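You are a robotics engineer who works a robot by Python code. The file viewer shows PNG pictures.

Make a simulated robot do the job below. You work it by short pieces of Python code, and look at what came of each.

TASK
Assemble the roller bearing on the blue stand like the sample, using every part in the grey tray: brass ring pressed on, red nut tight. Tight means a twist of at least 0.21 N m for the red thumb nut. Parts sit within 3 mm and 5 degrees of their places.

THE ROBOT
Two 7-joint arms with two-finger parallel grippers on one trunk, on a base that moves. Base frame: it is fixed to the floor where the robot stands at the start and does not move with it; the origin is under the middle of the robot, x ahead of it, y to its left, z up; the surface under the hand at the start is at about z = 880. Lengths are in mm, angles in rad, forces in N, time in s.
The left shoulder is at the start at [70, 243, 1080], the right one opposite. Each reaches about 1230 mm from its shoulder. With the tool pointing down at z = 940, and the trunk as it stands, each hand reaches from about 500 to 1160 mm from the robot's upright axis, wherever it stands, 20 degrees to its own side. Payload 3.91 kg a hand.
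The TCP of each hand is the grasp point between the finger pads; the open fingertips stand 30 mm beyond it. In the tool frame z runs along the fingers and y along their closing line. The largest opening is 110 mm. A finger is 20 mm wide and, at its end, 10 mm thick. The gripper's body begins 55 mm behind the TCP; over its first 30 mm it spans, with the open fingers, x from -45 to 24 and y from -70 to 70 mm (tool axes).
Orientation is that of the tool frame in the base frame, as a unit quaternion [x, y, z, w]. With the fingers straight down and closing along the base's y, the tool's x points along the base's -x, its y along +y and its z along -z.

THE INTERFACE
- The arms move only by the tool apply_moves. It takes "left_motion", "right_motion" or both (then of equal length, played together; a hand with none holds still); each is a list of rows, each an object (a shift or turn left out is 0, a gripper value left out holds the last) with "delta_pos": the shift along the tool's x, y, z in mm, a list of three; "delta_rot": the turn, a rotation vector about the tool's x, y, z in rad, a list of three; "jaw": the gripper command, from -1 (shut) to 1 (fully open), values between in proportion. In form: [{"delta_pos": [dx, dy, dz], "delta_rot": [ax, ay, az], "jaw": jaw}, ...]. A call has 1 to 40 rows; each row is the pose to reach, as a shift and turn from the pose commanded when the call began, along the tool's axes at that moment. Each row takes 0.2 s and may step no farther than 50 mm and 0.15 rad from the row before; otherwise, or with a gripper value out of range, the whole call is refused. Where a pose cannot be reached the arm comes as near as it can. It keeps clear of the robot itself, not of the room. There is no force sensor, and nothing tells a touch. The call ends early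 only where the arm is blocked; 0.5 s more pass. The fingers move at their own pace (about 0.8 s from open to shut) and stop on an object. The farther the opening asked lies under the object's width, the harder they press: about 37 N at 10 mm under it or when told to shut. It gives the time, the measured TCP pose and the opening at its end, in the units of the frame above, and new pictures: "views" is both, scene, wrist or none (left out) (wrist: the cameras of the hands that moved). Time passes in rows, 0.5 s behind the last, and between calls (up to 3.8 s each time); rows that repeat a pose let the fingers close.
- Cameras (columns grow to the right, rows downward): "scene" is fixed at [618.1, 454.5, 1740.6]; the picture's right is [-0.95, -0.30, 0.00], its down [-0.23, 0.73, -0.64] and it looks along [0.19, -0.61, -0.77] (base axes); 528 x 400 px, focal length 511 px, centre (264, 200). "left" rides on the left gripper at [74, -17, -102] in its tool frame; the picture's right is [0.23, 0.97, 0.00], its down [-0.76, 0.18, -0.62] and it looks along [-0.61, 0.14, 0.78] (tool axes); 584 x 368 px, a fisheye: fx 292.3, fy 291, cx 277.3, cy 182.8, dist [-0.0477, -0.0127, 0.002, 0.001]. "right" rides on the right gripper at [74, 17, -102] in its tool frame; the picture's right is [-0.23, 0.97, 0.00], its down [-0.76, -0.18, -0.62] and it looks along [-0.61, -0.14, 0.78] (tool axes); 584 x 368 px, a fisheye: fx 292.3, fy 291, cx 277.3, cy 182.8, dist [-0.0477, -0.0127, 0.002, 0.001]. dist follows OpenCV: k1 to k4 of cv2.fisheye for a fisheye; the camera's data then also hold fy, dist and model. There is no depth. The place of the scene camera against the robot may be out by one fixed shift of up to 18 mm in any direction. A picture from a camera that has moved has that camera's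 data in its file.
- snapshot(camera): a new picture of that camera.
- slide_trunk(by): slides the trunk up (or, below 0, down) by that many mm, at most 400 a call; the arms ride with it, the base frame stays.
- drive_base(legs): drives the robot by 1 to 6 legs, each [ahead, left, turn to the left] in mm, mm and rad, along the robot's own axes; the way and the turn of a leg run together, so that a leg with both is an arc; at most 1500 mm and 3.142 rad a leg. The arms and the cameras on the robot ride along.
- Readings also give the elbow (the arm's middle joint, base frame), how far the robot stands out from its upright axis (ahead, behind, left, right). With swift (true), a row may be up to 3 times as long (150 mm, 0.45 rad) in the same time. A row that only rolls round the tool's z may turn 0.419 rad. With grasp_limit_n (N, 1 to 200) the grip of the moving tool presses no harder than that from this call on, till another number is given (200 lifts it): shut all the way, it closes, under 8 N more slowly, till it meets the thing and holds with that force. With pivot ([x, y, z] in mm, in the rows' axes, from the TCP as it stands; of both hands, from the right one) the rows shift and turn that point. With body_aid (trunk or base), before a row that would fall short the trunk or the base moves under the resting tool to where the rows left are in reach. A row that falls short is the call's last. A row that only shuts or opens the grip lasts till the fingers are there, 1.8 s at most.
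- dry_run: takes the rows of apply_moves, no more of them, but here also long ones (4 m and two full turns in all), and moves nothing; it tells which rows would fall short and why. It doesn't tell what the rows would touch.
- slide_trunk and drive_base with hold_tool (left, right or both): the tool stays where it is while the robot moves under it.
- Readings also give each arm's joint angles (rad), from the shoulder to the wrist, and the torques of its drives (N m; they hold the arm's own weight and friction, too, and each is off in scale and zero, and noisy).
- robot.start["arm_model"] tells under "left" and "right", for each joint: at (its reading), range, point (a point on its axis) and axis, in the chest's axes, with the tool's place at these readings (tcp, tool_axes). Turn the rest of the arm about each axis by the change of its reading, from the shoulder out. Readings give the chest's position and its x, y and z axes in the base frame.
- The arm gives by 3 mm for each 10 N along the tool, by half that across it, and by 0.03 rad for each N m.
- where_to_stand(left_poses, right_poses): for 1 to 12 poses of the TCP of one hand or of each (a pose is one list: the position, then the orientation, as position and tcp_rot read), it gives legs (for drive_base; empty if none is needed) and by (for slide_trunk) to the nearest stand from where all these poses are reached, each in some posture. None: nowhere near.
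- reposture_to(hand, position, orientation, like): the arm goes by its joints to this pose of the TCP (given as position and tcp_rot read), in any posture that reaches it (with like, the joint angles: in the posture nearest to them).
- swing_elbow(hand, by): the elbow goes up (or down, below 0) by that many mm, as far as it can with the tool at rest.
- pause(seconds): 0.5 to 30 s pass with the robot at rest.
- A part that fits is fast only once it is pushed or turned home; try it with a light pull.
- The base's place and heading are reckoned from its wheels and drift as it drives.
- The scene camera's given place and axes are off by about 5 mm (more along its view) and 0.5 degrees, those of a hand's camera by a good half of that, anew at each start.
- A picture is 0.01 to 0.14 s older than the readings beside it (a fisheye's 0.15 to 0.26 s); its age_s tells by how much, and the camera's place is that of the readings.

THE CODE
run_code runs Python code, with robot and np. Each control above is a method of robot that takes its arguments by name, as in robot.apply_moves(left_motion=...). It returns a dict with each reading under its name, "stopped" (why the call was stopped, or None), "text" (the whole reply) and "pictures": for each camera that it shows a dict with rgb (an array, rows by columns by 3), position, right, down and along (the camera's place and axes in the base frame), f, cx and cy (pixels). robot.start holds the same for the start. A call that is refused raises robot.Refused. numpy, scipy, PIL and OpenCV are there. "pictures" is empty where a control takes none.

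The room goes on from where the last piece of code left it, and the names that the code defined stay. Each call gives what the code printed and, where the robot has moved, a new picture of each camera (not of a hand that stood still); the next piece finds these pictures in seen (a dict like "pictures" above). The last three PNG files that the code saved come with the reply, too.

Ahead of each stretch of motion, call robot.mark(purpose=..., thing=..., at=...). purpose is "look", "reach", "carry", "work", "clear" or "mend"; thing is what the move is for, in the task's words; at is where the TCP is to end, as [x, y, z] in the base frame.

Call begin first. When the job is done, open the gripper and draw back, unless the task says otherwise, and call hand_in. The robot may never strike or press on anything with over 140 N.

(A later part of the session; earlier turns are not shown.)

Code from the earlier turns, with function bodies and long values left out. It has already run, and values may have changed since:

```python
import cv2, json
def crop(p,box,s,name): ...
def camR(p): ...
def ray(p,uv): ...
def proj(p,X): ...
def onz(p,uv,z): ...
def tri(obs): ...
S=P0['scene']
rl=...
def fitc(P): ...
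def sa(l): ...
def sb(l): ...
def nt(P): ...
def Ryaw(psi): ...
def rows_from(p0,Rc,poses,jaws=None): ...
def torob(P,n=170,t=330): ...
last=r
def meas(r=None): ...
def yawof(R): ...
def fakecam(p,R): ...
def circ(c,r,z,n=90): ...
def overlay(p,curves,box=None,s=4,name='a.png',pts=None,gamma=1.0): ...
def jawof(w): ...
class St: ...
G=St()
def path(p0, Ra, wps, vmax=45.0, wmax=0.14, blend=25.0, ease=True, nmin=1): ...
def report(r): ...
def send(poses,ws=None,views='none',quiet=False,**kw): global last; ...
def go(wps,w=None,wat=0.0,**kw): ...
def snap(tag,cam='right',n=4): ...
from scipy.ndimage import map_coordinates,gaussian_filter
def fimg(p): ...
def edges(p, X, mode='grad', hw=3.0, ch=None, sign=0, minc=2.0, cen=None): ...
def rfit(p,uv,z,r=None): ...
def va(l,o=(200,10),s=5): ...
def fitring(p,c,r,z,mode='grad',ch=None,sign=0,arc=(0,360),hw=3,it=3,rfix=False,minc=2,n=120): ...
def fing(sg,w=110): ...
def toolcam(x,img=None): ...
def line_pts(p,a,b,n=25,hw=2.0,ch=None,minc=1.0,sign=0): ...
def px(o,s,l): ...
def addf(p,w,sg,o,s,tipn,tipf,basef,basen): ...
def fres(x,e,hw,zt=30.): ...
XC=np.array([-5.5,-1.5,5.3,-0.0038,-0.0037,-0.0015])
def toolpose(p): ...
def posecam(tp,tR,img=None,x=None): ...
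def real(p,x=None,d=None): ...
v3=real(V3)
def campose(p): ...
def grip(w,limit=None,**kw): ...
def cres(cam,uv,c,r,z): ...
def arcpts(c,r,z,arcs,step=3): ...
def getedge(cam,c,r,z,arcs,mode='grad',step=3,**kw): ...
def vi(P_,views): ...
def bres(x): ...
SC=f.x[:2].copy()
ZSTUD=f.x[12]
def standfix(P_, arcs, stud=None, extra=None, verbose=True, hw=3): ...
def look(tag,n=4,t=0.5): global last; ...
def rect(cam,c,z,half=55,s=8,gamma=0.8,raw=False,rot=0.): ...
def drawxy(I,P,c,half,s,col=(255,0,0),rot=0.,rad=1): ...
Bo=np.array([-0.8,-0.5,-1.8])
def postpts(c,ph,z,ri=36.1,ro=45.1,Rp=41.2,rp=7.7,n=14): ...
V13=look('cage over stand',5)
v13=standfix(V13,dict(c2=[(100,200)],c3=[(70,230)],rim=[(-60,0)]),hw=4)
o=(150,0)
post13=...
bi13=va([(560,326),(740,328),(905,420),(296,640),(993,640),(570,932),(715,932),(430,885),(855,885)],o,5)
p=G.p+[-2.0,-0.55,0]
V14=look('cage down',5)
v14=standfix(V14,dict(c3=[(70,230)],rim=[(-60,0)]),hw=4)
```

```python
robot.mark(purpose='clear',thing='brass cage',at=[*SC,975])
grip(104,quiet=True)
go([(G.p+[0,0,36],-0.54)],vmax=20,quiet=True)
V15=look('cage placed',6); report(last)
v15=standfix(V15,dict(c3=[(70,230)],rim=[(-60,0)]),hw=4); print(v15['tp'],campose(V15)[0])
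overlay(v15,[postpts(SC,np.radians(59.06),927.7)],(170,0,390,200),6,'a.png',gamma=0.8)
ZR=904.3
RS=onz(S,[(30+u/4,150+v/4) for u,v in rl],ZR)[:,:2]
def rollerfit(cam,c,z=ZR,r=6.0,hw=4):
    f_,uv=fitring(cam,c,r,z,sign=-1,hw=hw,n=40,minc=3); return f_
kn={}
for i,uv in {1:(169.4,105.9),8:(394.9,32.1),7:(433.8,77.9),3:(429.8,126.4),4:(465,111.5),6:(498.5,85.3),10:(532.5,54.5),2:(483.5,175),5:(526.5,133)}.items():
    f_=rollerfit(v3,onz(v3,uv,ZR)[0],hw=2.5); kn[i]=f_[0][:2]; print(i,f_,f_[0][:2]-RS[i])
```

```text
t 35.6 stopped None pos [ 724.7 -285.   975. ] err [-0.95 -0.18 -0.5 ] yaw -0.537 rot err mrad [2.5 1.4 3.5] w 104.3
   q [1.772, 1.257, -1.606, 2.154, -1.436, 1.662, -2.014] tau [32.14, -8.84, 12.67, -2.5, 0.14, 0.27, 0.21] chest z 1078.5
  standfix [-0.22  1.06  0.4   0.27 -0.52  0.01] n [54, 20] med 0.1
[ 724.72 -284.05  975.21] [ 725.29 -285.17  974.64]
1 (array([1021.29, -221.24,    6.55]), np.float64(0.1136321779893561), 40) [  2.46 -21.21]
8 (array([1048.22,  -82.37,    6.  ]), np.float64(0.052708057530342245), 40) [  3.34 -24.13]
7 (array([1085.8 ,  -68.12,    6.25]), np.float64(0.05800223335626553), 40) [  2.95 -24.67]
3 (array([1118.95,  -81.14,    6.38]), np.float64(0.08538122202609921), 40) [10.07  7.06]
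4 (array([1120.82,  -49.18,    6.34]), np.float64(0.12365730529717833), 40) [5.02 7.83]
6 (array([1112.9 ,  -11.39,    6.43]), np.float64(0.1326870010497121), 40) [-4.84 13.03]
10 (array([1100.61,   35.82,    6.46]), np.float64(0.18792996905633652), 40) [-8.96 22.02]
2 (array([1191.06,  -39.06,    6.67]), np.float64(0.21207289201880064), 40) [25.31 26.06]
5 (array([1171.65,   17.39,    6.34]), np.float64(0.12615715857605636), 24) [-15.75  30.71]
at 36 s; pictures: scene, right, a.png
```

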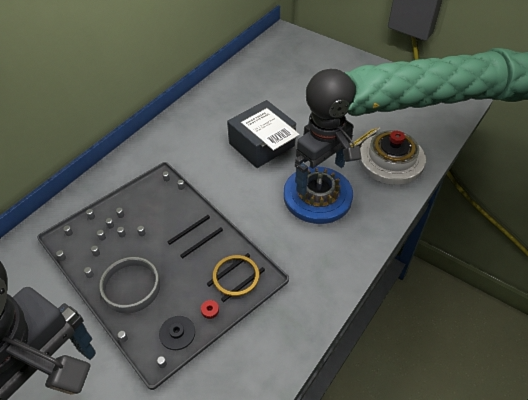

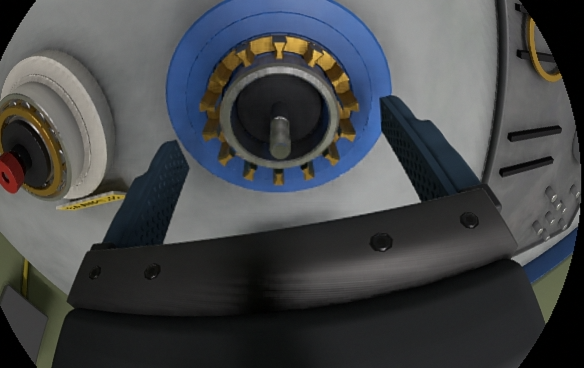

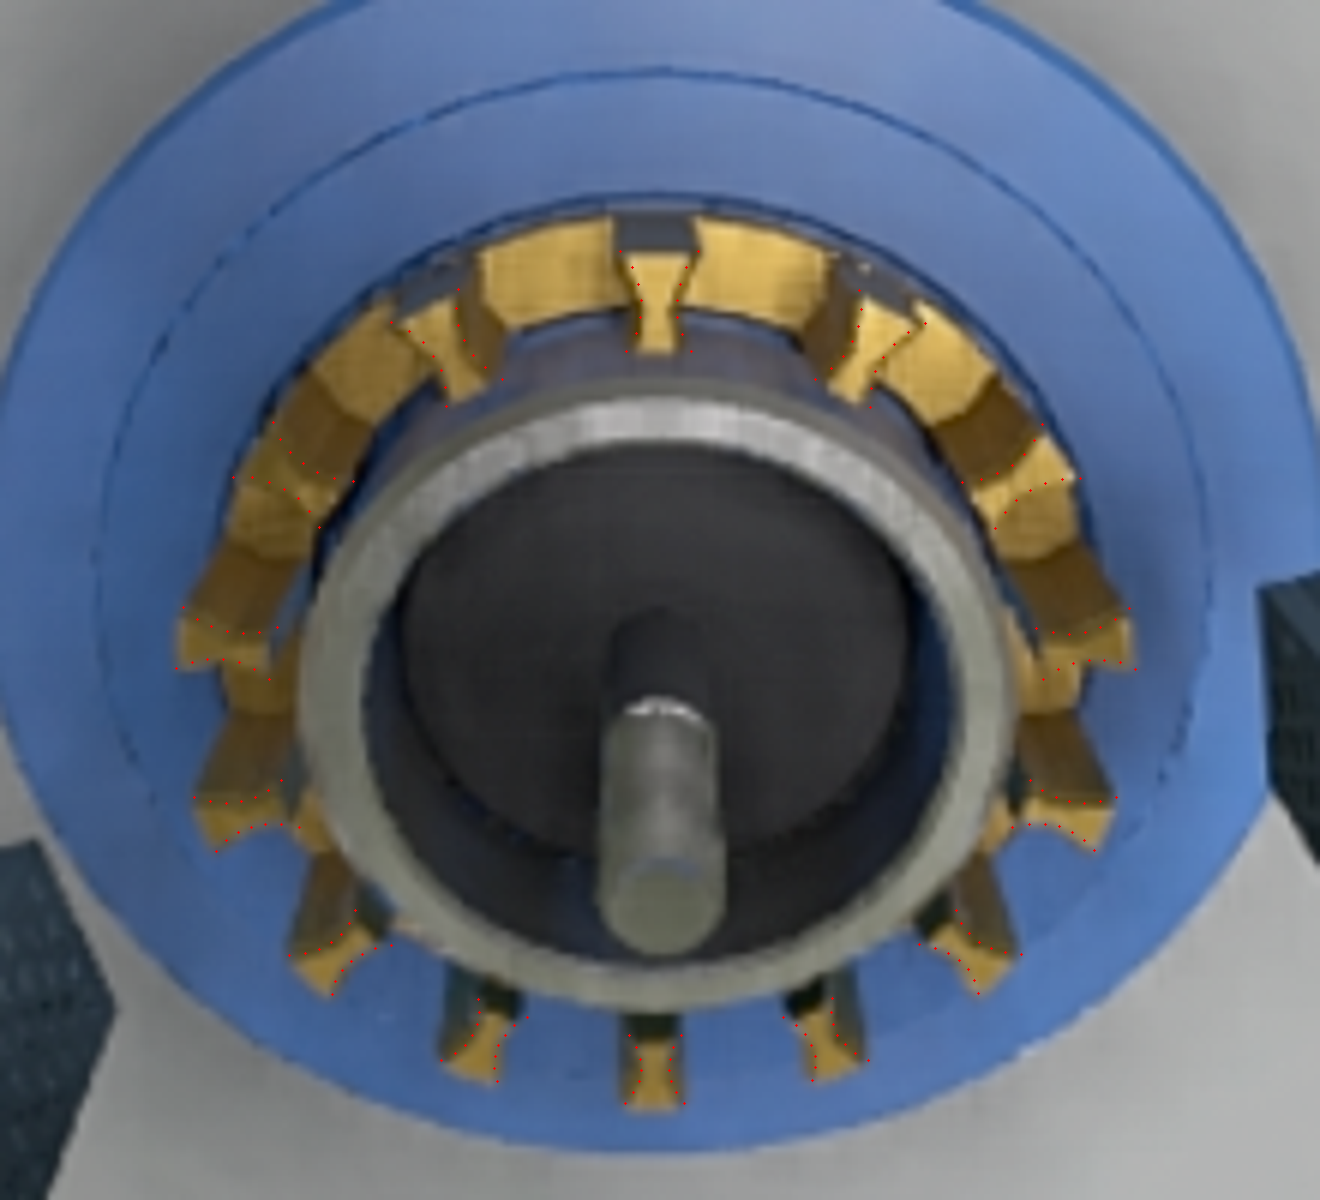

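```python
ZP=927.7
PP=np.array([36.8,1.9,40.3,1.45,44.6,3.2])
def postedges(pp,n=14):
    ri,hi,rw,hw_,ro,ho=pp
    V=np.array([[ri,-hi],[rw,-hw_],[ro,-ho],[ro,ho],[rw,hw_],[ri,hi]]); P=[];N=[]
    for i in range(6):
        a,b=V[i],V[(i+1)%6]; t=(b-a)/np.linalg.norm(b-a)
        for f_ in np.linspace(0.2,0.8,5): P.append(a+(b-a)*f_);N.append([t[1],-t[0]])
    P=np.array(P);N=np.array(N); PA=[];NA=[]
    for k in range(n):
        c_,s_=np.cos(2*np.pi*k/n),np.sin(2*np.pi*k/n); Rm=np.array([[c_,-s_],[s_,c_]]); PA.append(P@Rm.T);NA.append(N@Rm.T)
    return np.vstack(PA),np.vstack(NA)
def handmask(w,roller=True):
    tcx=toolcam(XC); m=np.zeros((368,584),np.uint8)
    def hull(X): cv2.fillConvexPoly(m,cv2.convexHull(np.round(proj(tcx,X)).astype(np.int32)),1)
    for sg in(1,-1):
        for z0,z1,t0,t1 in((30.5,8,11,13),(8,-55,19,25)):
            hull([[x,sg*(w/2+dy),z] for x in(-10.5,10.5) for z,t in((z0,t0),(z1,t1)) for dy in(-0.3,t)])
    if roller: hull(np.vstack([circ((0,0),9,20,16),circ((0,0),9,44,16)]))
    cv2.fillPoly(m,[np.array([(0,250),(90,243),(200,232),(300,219),(400,202),(490,180),(584,170),(584,368),(0,368)],np.int32)],1)
    return cv2.dilate(m,np.ones((3,3),np.uint8))>0
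def cagescore(cam,x,pp=None,mask=None,I=None,d=0.35):
    P,N=postedges(PP if pp is None else pp); c_,s_=np.cos(x[2]),np.sin(x[2]); Rm=np.array([[c_,-s_],[s_,c_]])
    P=P@Rm.T+x[:2];N=N@Rm.T; z=np.full((len(P),1),x[3] if len(x)>3 else ZP)
    a=proj(cam,np.c_[P+N*d,z]);b=proj(cam,np.c_[P-N*d,z])
    va_=np.array([map_coordinates(I[...,k],a[:,::-1].T,order=1,mode='nearest') for k in range(3)]);vb=np.array([map_coordinates(I[...,k],b[:,::-1].T,order=1,mode='nearest') for k in range(3)])
    g=np.sqrt(np.linalg.norm(va_-vb,axis=0)+2)
    return np.mean(g[mask])
from scipy.optimize import minimize
def cagevis(cam,x,hm):
    P,N=postedges(PP); c_,s_=np.cos(x[2]),np.sin(x[2]); P=P@np.array([[c_,-s_],[s_,c_]]).T+x[:2]
    uv=np.round(proj(cam,np.c_[P,np.full(len(P),ZP)])).astype(int)
    m=hm.astype(np.uint8).copy(); cv2.fillConvexPoly(m,cv2.convexHull(np.round(proj(cam,np.vstack([circ(SC,6,925,12),circ(SC,6,962,12)]))).astype(np.int32)),1)
    ok=(uv[:,0]>2)&(uv[:,0]<580)&(uv[:,1]>2)&(uv[:,1]<365)
    ok[ok]&=m[uv[ok,1],uv[ok,0]]==0
    return ok
def cagefit(cam,x0,hm,fitz=False):
    I=gaussian_filter(fimg(cam),(0.5,0.5,0)); x0=np.array(x0[:3],float); ok=cagevis(cam,x0,hm); best=None
    I2=gaussian_filter(fimg(cam),(1,1,0))
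    cand=[x0+[dx,dy,dt] for dx in np.arange(-1.5,1.6,.75) for dy in np.arange(-1.5,1.6,.75) for dt in np.arange(-.045,.046,.015)]
    sc=[cagescore(cam,c,None,ok,I2,0.6) for c in cand]; xb=cand[int(np.argmax(sc))]
    sca=np.array([1,1,1/41.,2])[:3+fitz]; xb=np.r_[xb,ZP][:3+fitz]
    g=minimize(lambda u:-cagescore(cam,xb+u*sca,None,ok,I),np.zeros(len(xb)),method='Nelder-Mead',options=dict(initial_simplex=np.vstack([np.zeros(len(xb)),0.4*np.eye(len(xb))]),xatol=0.01,fatol=1e-5))
    return xb+g.x*sca,-g.fun,int(ok.sum())
CX=np.r_[SC,np.radians(59.06)]
for nm,cam,w in(('14',v14,90),('15',v15,104)):
    hm=handmask(w,False); x,s_,n_=cagefit(cam,CX,hm,True); print(nm,x[:2]-SC,np.degrees(x[2]),x[3],s_,n_)
    I=gaussian_filter(fimg(cam),(0.5,0.5,0)); ok=cagevis(cam,x,hm)
    g=minimize(lambda pp:-cagescore(cam,x,pp,ok,I),PP,method='Nelder-Mead',options=dict(initial_simplex=np.vstack([PP,PP+0.3*np.eye(6)]))); print(g.x,-g.fun)
for z in(925,926,927): print(z,fitring(v15,SC,27.4,z,sign=1,hw=2,arc=(90,210))[0],fitring(v15,SC,31.5,z,sign=-1,hw=2,arc=(90,210))[0],fitring(v15,SC,27.4,z,sign=1,hw=2,arc=(0,360))[0],fitring(v14,SC,27.4,z,sign=1,hw=2,arc=(0,360))[0])
# finger thickness
tcx=toolcam(XC)
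for uv in va([(200,100),(250,115),(350,250),(385,297),(490,305),(560,400),(660,520),(865,825)],(350,85),8):
    d=ray(tcx,uv)[0]; X=tcx['position']+d*(10-tcx['position'][0])/d[0]; print(round(X[2]),round(X[1]-43,1),end=' | ')
RP=RS+[3,-24]
for i,c in kn.items():
    j=np.argmin(np.linalg.norm(RP-c,axis=1)); print(j,c-RP[j]); RP[j]=c
print(RP)
```

```text
14 [-0.05 -0.11] 58.43234171911019 928.1111397089932 5.73457670211792 320
[36.14  1.15 41.33  1.64 44.75  3.11] 6.179826736450195
15 [ 0.17 -0.14] 58.78329493582601 928.1821115436559 5.879194736480713 420
[36.32  1.29 39.85  1.24 44.93  2.88] 6.364770889282227
925 (array([ 727.19, -284.87,   27.59]), np.float64(0.09340381888116944), 120) (array([ 727.99, -285.83,   32.48]), np.float64(0.040688867037928844), 117) (array([ 727.61, -285.41,   28.13]), np.float64(0.12529106957124014), 110) (array([ 727.95, -285.81,   28.24]), np.float64(0.1238194619950228), 111)
926 (array([ 726.83, -284.55,   27.4 ]), np.float64(0.09272812984379541), 120) (array([ 727.62, -285.49,   32.26]), np.float64(0.04024276283762873), 117) (array([ 727.25, -285.08,   27.94]), np.float64(0.12465590258396908), 110) (array([ 727.47, -285.37,   27.98]), np.float64(0.12099088479845399), 110)
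927 (array([ 726.47, -284.22,   27.22]), np.float64(0.09208600888480056), 120) (array([ 727.25, -285.16,   32.04]), np.float64(0.040172145376097035), 117) (array([ 726.89, -284.75,   27.75]), np.float64(0.12397691565814029), 110) (array([ 727.  , -284.93,   27.73]), np.float64(0.1203940375002901), 110)
29 7.2 | 26 9.5 | 8 9.1 | 2 9.1 | 0 14.2 | -10 14.0 | -20 14.4 | -41 14.2 | 1 [-0.54  2.79]
8 [ 0.34 -0.13]
7 [-0.05 -0.67]
4 [ 0.15 -0.14]
6 [ 0.09 -0.76]
10 [ 0.33 -1.19]
11 [ 0.51 -1.27]
5 [ 0.66 -1.74]
9 [-0.63 -2.03]
[[1063.46 -236.47]
 [1021.29 -221.24]
 [1168.75  -89.12]
 [1111.89 -112.2 ]
 [1118.95  -81.14]
 [1191.06  -39.06]
 [1120.82  -49.18]
 [1085.8   -68.12]
 [1048.22  -82.37]
 [1171.65   17.39]
 [1112.9   -11.39]
 [1100.61   35.82]
 [ 976.49  134.44]
 [ 891.6   155.52]]
at 36 s; pictures: none, as the robot has not moved
```

```python
PP=np.array([36.3,1.5,40.3,1.4,44.8,3.0]); ZP=928.1; CX=np.r_[SC+[0.1,-0.1],np.radians(58.7)]
YD=-0.54; WO=26.
OUTC=np.array([1015.0,38.5])
left=set(range(14))
def clearance(i,yaw,w=WO):
    f_=np.array([np.cos(yaw),np.sin(yaw)]); l_=np.array([-np.sin(yaw),np.cos(yaw)]); m=99
    obs=[(RP[j],7) for j in left if j!=i]+[(q[:2],0) for q in circ(OUTC,54.5,0,60)]
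    for q,rr in obs:
        a,b=abs((q-RP[i])@f_),abs((q-RP[i])@l_)
        m=min(m,np.hypot(max(a-10,0),max(b-w/2-10,0))-rr)
    return m
def pickyaw(i):
    ys=sorted(np.arange(-1.6,0.1,0.05),key=lambda y:abs(y-YD)); ys=[YD]+ys
    for y in ys:
        if clearance(i,y)>=6: return y
    return max(ys,key=lambda y:clearance(i,y))
order=[8,7,1,0,3,2,4,6,10,5,9,11,12,13]
for i in order: y=pickyaw(i); print(i,RP[i],round(y,2),round(clearance(i,y),1)); left.discard(i)
left=set(range(14))
print(robot.dry_run(right_motion=rows_from(G.p,G.R,[([1191,-39,990],Ryaw(YD)),([1191,-39,927],Ryaw(YD)),([1171,17,927],Ryaw(YD)),([891,155,927],Ryaw(YD))]))['text'])
def segdist(a,b,c):
    d=b-a;t=np.clip((c-a)@d/(d@d),0,1);return np.linalg.norm(a+t*d-c)
def to_roller(i,zh=945.):
    y=pickyaw(i); T=np.array([*RP[i],zh]); p=G.p.copy()
    robot.mark(purpose='reach',thing='roller',at=[*map(float,RP[i]),927.])
    zs=1008. if segdist(p[:2],T[:2],SC)<42 else 985.
    d=(T-p)[:2]; d/=np.linalg.norm(d)
    wps=[(np.array([*p[:2],max(zs,p[2]+8)]),yawof(G.R))]
    if zs>1000: wps.append((np.array([*(p[:2]+d*100),zs]),yawof(G.R)))
    wps+=[(np.array([*(T[:2]-d*25),zh+22])-Bo,y),(T-Bo,y)]
    go(wps,w=WO,wat=1.0,blend=14,quiet=True)
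    P_=look('hover roller %d'%i,3); cam=real(P_)
    f_=rollerfit(cam,RP[i],hw=9); f_=rollerfit(cam,f_[0][:2],hw=2.5)
    print('roller',i,f_,'hand',cam['tp'],'cmd',G.p)
    return P_,cam,f_,y
V16,v16,f16,y16=to_roller(8)
overlay(v16,[circ(f16[0],f16[0][2],ZR,30),circ(f16[0],7,884,30)],(220,70,340,180),9,'a.png',gamma=0.7)
```

```text
8 [1048.22  -82.37] -0.54 10.2
7 [1085.8   -68.12] -0.54 8.3
1 [1021.29 -221.24] -0.54 27.0
0 [1063.46 -236.47] -0.54 99
3 [1111.89 -112.2 ] -1.05 6.4
2 [1168.75  -89.12] -0.54 24.4
4 [1118.95  -81.14] -0.9 6.9
6 [1120.82  -49.18] -0.54 10.1
10 [1112.9   -11.39] -0.54 20.2
5 [1191.06  -39.06] -0.54 31.9
9 [1171.65   17.39] -0.54 53.4
11 [1100.61   35.82] -0.54 13.3
12 [976.49 134.44] -0.54 27.9
13 [891.6  155.52] -0.54 99
every row is in reach
numpy/_core/_methods.py:222: RuntimeWarning: Degrees of freedom <= 0 for slice
  ret = _var(a, axis=axis, dtype=dtype, out=out, ddof=ddof,
numpy/_core/_methods.py:180: RuntimeWarning: invalid value encountered in divide
  arrmean = um.true_divide(arrmean, div, out=arrmean,
numpy/_core/_methods.py:214: RuntimeWarning: invalid value encountered in scalar divide
  ret = ret.dtype.type(ret / rcount)
numpy/_core/fromnumeric.py:3860: RuntimeWarning: Mean of empty slice.
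  return _methods._mean(a, axis=axis, dtype=dtype,
numpy/_core/_methods.py:144: RuntimeWarning: invalid value encountered in scalar divide
  ret = ret.dtype.type(ret / rcount)
code8:17: RuntimeWarning: invalid value encountered in divide
  uv=proj(p,X); t=np.gradient(uv,axis=0); t/=np.linalg.norm(t,axis=1)[:,None]; n=np.c_[t[:,1],-t[:,0]]
roller 8 (array([0., 0., 0.]), np.float64(nan), 0) hand [1049.2   -78.51  947.41] cmd [1049.02  -81.87  946.8 ]
at 39 s; pictures: scene, right, a.png
```

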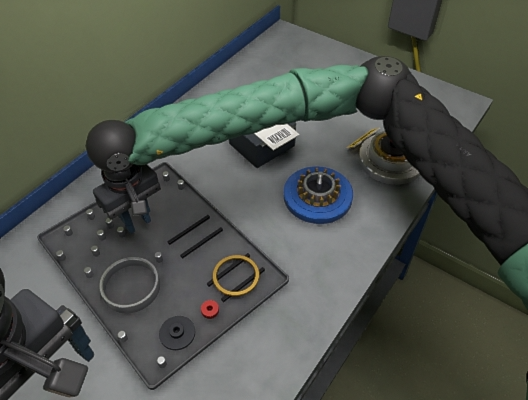

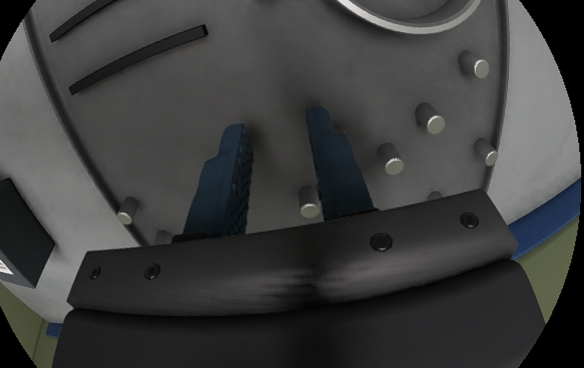

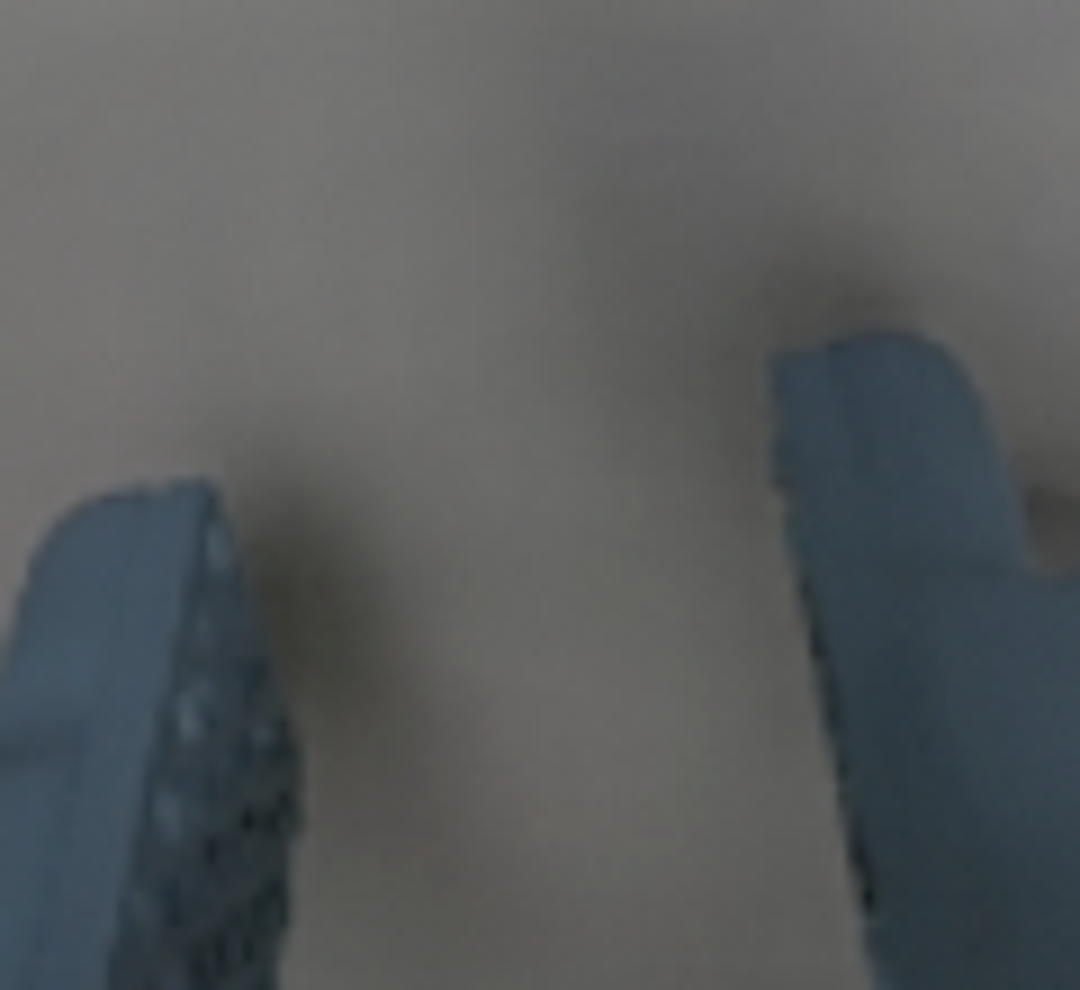

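```python
report(last); print(last['text'])
S2=snap('s','scene',n=6); L2=snap('l','left',n=6)
crop(S2,(40,160,240,320),6,'a.png')
overlay(v16,[circ(c,6,ZR,20) for c in RP],None,2,'b.png',gamma=0.7)
crop(L2,(30,0,230,200),5,'c.png')
```

```text
t 39.1 stopped None pos [1049.3  -78.2  946.4] err [ 0.28  3.67 -0.4 ] yaw -0.540 rot err mrad [-1.4  2.5 -0.4] w 26.1
   q [1.696, 0.538, -1.63, 1.546, -1.471, 1.573, -1.908] tau [57.49, -0.36, 14.04, -2.38, 0.34, 0.14, 0.17] chest z 1077.9
time: 39.1
left_position: [895.0, 335.0, 1231.0]
left_tcp_rot: [0.155, 0.988, 0.001, -0.001]
left_width: 110.0
left_joint angles: [1.892, 0.96, -1.222, 2.033, -1.101, 2.011, -1.929]
left_joint torques: [24.8, -5.83, 10.28, -5.65, -0.24, 0.08, -0.21]
left_elbow: [826.9, 778.3, 1200.1]
right_position: [1049.3, -78.2, 946.4]
right_tcp_rot: [0.267, 0.964, -0.001, -0.001]
right_width: 26.1
right_joint angles: [1.696, 0.538, -1.63, 1.546, -1.471, 1.573, -1.908]
right_joint torques: [57.49, -0.36, 14.04, -2.38, 0.34, 0.14, 0.17]
right_elbow: [628.0, -368.4, 1137.3]
trunk travel left (down, up): [-525.0, 415.0]
robot x, y, heading: [256.0, 262.3, -0.31]
stands out: [916.0, 270.0, 758.0, 570.0]
chest position: [266.3, 262.9, 1077.9]
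chest axes: [[0.9519, -0.3064, -0.0099], [0.3064, 0.9519, -0.0015], [0.0099, -0.0016, 0.9999]]
at 39 s; pictures: a.png, b.png, c.png
```

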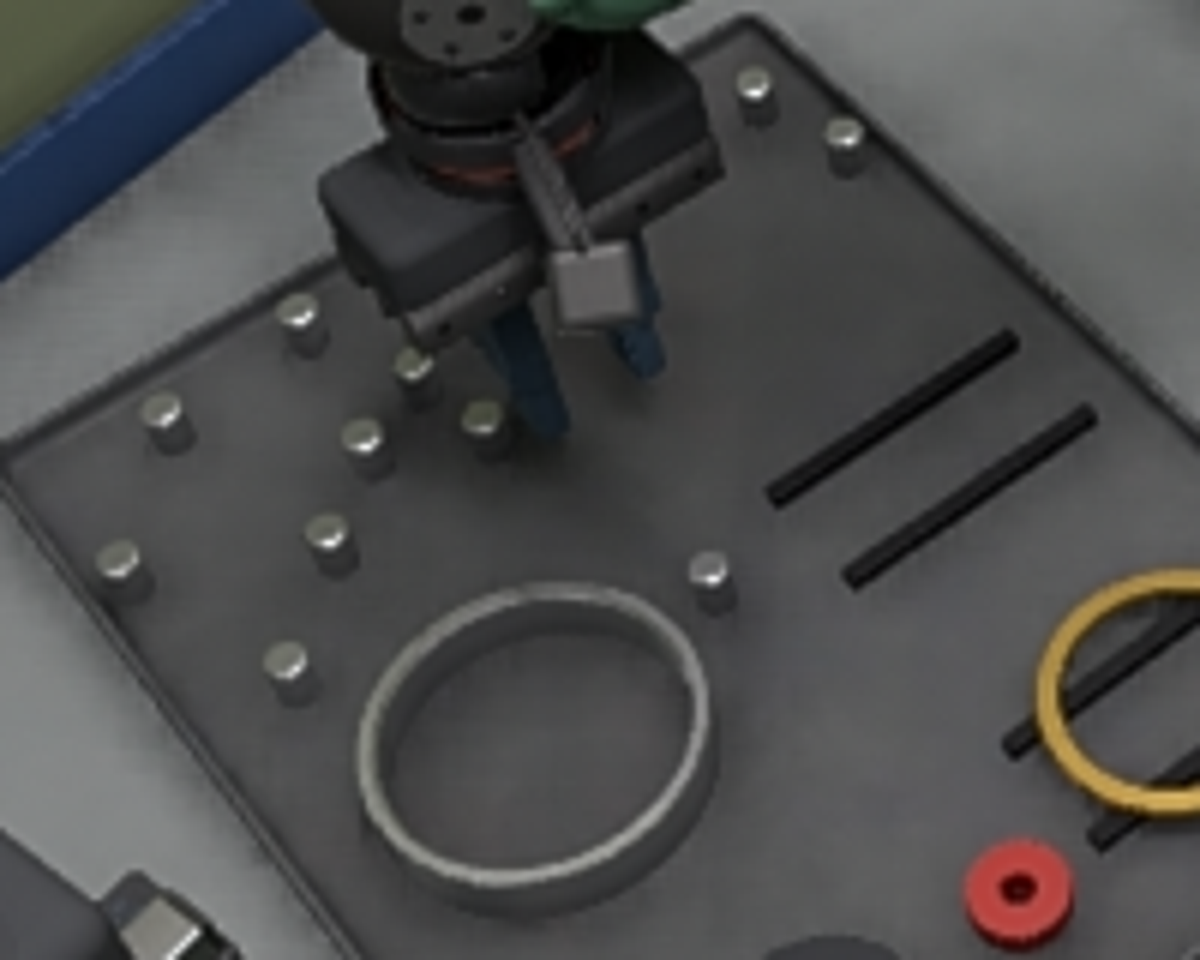

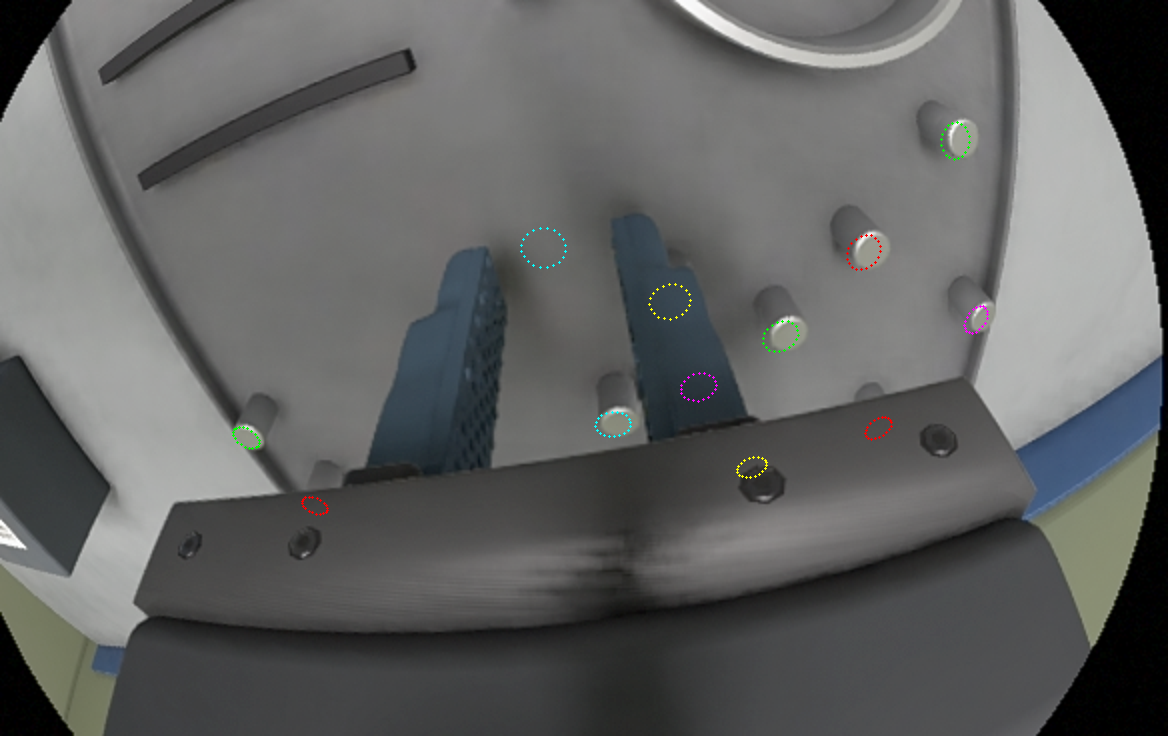

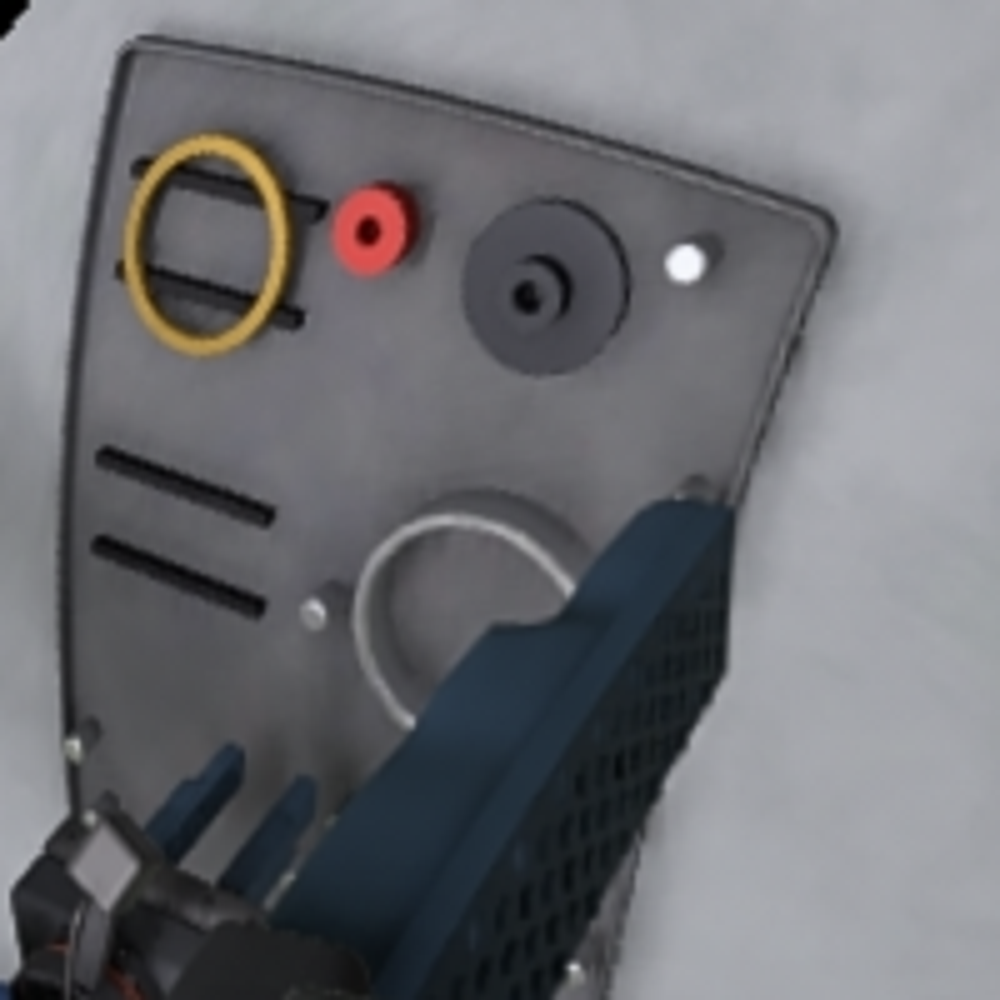

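```python
RP[8]=onz(S2,va([(708,568)],(40,160),6),ZR)[0,:2]+[3,-23.5]; print(RP[8])
for j in(3,): 
    f_=rollerfit(v16,RP[j],hw=3); print(j,f_)
def hover_fit(i,tag=''):
    P_=look('hover roller %d'%i,3); cam=real(P_)
    uv0=proj(cam,[*RP[i],ZR])[0]
    # coarse search for the bright top
    I=gaussian_filter(fimg(cam).mean(2),1.0); best=None
    for dx in np.arange(-7,7.1,1.):
        for dy in np.arange(-7,7.1,1.):
            c=RP[i]+[dx,dy]; a=proj(cam,circ(c,5,ZR,16)); b=proj(cam,circ(c,7.5,ZR,16))
            s_=np.median(map_coordinates(I,a[:,::-1].T,order=1)-map_coordinates(I,b[:,::-1].T,order=1))
            if best is None or s_>best[0]: best=(s_,c)
    if best[0]<8: raise RuntimeError('roller not found')
    f_=rollerfit(cam,best[1],hw=2.5)
    print('roller',i,'contrast %.0f'%best[0],f_,'hand',cam['tp'],'cmd',G.p)
    return P_,cam,f_
y16=pickyaw(7); print(y16)
robot.mark(purpose='reach',thing='roller',at=[*map(float,RP[7]),927.])
go([(G.p+[*(RP[7]-v16['tp'][:2]),0],y16)],vmax=25,quiet=True)
V17,v17,f17=hover_fit(7)
overlay(v17,[circ(f17[0],f17[0][2],ZR,30),circ(f17[0],7,884,30)],(220,70,340,180),9,'a.png',gamma=0.7)
```

```text
[989.14 -36.71]
3 (array([1112.55, -109.71,    6.6 ]), np.float64(0.09184432519218921), 38)
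-0.54
roller 7 contrast 30 (array([1086.72,  -65.41,    6.55]), np.float64(0.09905060529790077), 40) hand [1084.85  -70.    946.78] cmd [1085.62  -71.47  946.8 ]
at 41 s; pictures: scene, right, a.png
```

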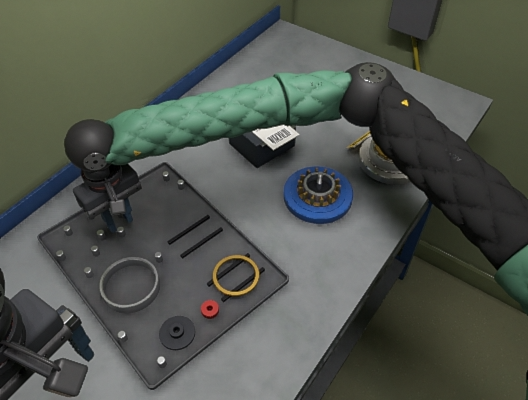

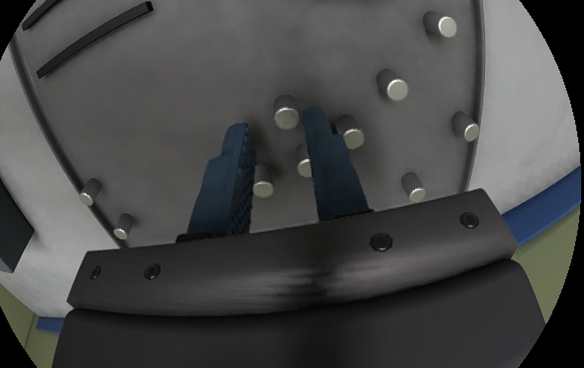

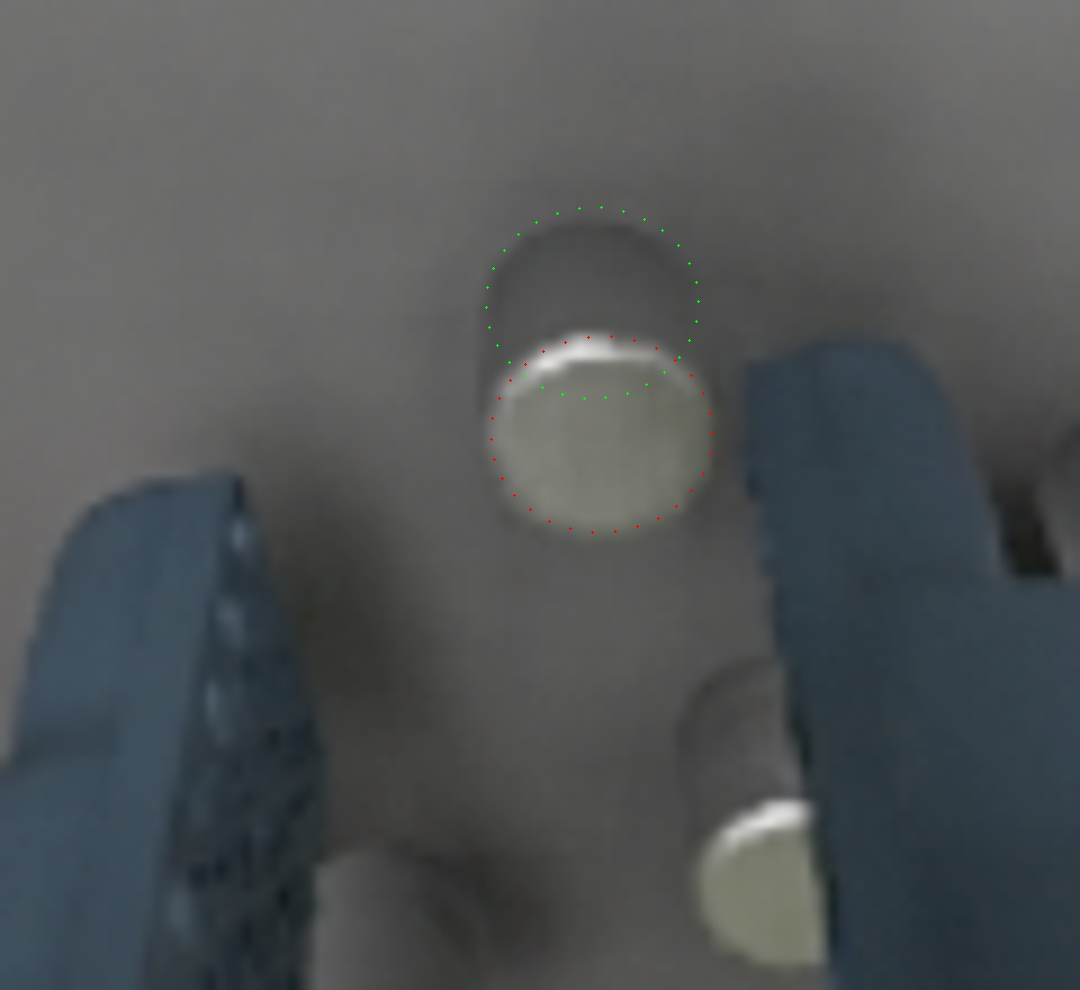

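```python
ZG=927.3
def descend_roller(cam,f_,y):
    fw=np.array([np.cos(y),np.sin(y)])
    d=f_[0][:2]+0.3*fw-cam['tp'][:2]; dz=ZG-cam['tp'][2]
    go([(G.p+[d[0],d[1],dz*0.35],y),(G.p+[d[0],d[1],dz],y)],vmax=9,blend=2,quiet=True)
descend_roller(v17,f17,y16)
V18=look('at roller',4); v18=real(V18); report(last)
f18=rollerfit(v18,f17[0][:2],hw=4); print(f18,v18['tp'],v18['tR'].T@(np.r_[f18[0][:2],ZR]-v18['tp']))
overlay(v18,[circ(f18[0],f18[0][2],ZR,30),circ(f18[0],7,884,30)],(220,80,340,190),9,'a.png',gamma=0.7)
```

```text
t 43.0 stopped None pos [1086.4  -66.5  926.7] err [-1.34  0.54 -0.62] yaw -0.540 rot err mrad [ 0.5  1.9 -0.4] w 26.1
   q [1.684, 0.466, -1.653, 1.438, -1.475, 1.546, -1.944] tau [59.93, -1.03, 12.67, -2.92, 0.26, 0.27, 0.11] chest z 1076.9
(array([1086.84,  -65.68,    6.5 ]), np.float64(0.06821024043821433), 40) [1086.97  -66.23  926.48] [ 0.38  0.4  22.18]
at 43 s; pictures: scene, right, a.png
```

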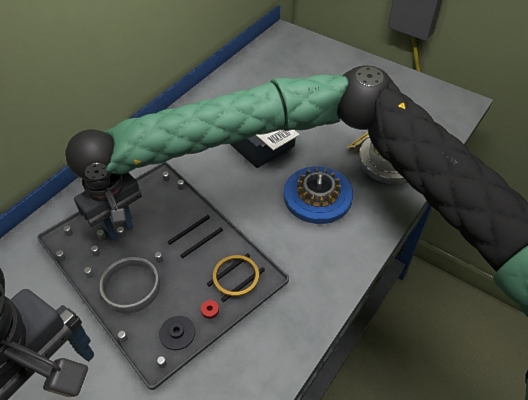

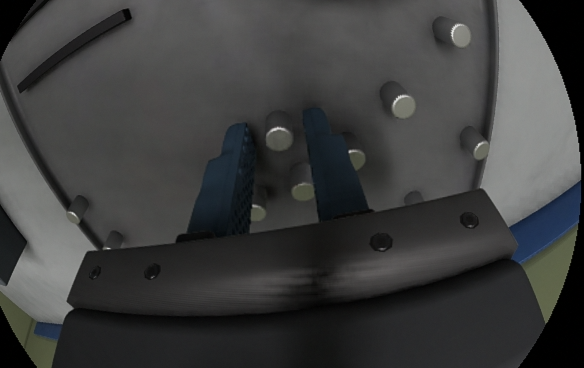

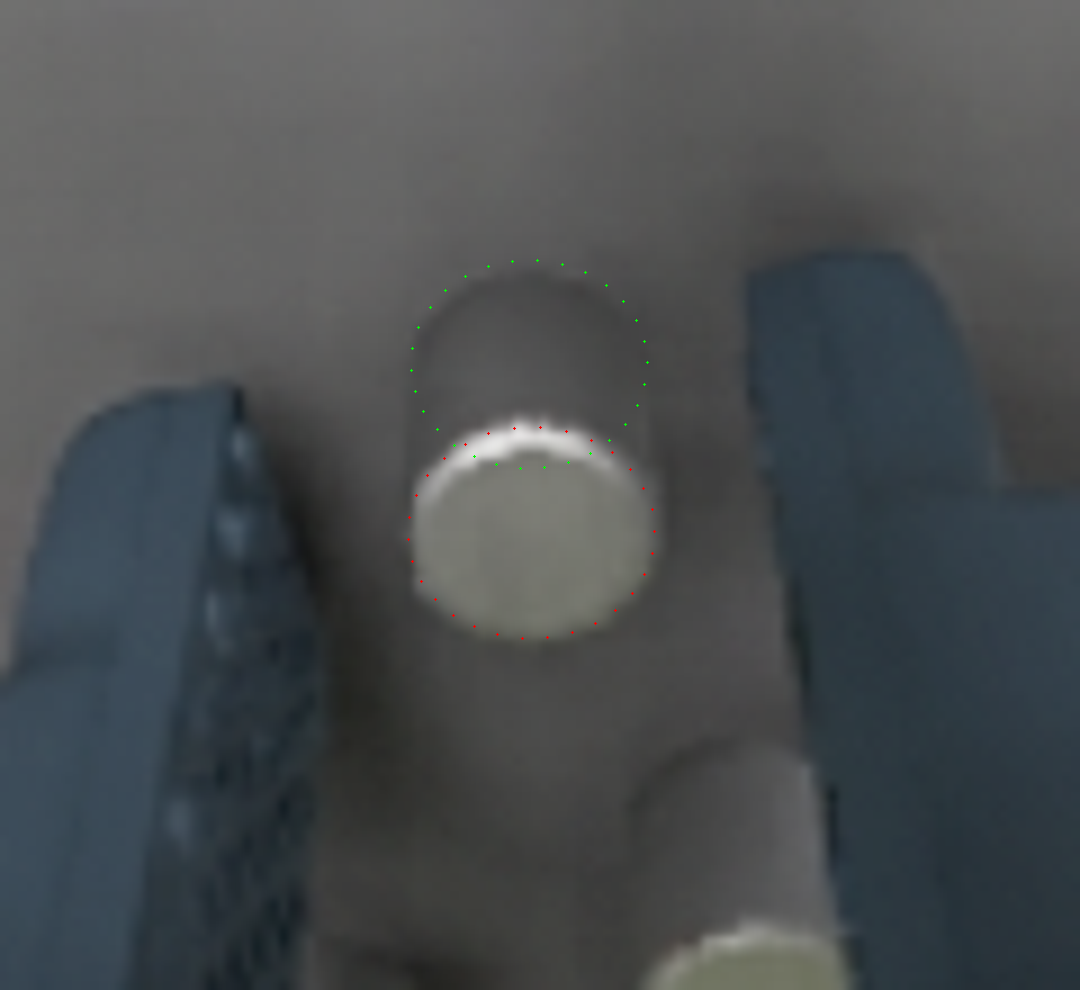

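```python
RPITCH=41.3
def pocket(k,cx=None):
    cx=CX if cx is None else cx; a=cx[2]+(k+0.5)*2*np.pi/14
    return cx[:2]+RPITCH*np.array([np.cos(a),np.sin(a)])
Bs=np.array([-0.8,0.3,-1.2])
def to_pocket(k,zh=975.):
    T=np.array([*pocket(k),zh]); p=G.p.copy(); y=yawof(G.R)
    robot.mark(purpose='carry',thing='roller',at=[float(T[0]),float(T[1]),959.])
    d=(T-p)[:2]; d/=np.linalg.norm(d)
    over=segdist(p[:2],T[:2],SC)<38
    zs=1016. if over else 992.
    wps=[(p+[0,0,42],y),(np.array([*(T[:2]-d*(85 if over else 40)),zs])-Bs,YD),(np.array([*T[:2],zs])-Bs,YD),(T-Bs,YD)]
    go(wps,blend=12,quiet=True)
grip(0,limit=18); left.discard(7)
to_pocket(3)
V19=look('hover pocket 3',5); report(last)
overlay(real(V19),[postpts(CX[:2],CX[2],ZP),circ(SC,59.25,904.8)],(170,40,400,230),5,'a.png',gamma=0.8)
overlay(real(V19),[],(240,95,320,175),12,'b.png',gamma=0.8)
```

```text
t 44.2 stopped None pos [1086.6  -65.9  926.7] err [-1.14  1.14 -0.62] yaw -0.538 rot err mrad [-3.3  3.   1.5] w 12.8
   q [1.684, 0.463, -1.655, 1.436, -1.473, 1.55, -1.946] tau [61.43, -0.83, 14.09, -1.11, 0.32, 0.14, -0.12] chest z 1076.9
t 48.4 stopped None pos [ 691.8 -263.2  974.2] err [-0.46  0.51 -2.  ] yaw -0.540 rot err mrad [ 0.5  1.9 -0.4] w 12.8
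   q [1.763, 1.292, -1.59, 2.239, -1.431, 1.663, -1.96] tau [29.64, -8.94, 12.97, -3.27, 0.27, 0.24, 0.24] chest z 1080.4
at 48 s; pictures: scene, right, a.png, b.png
```

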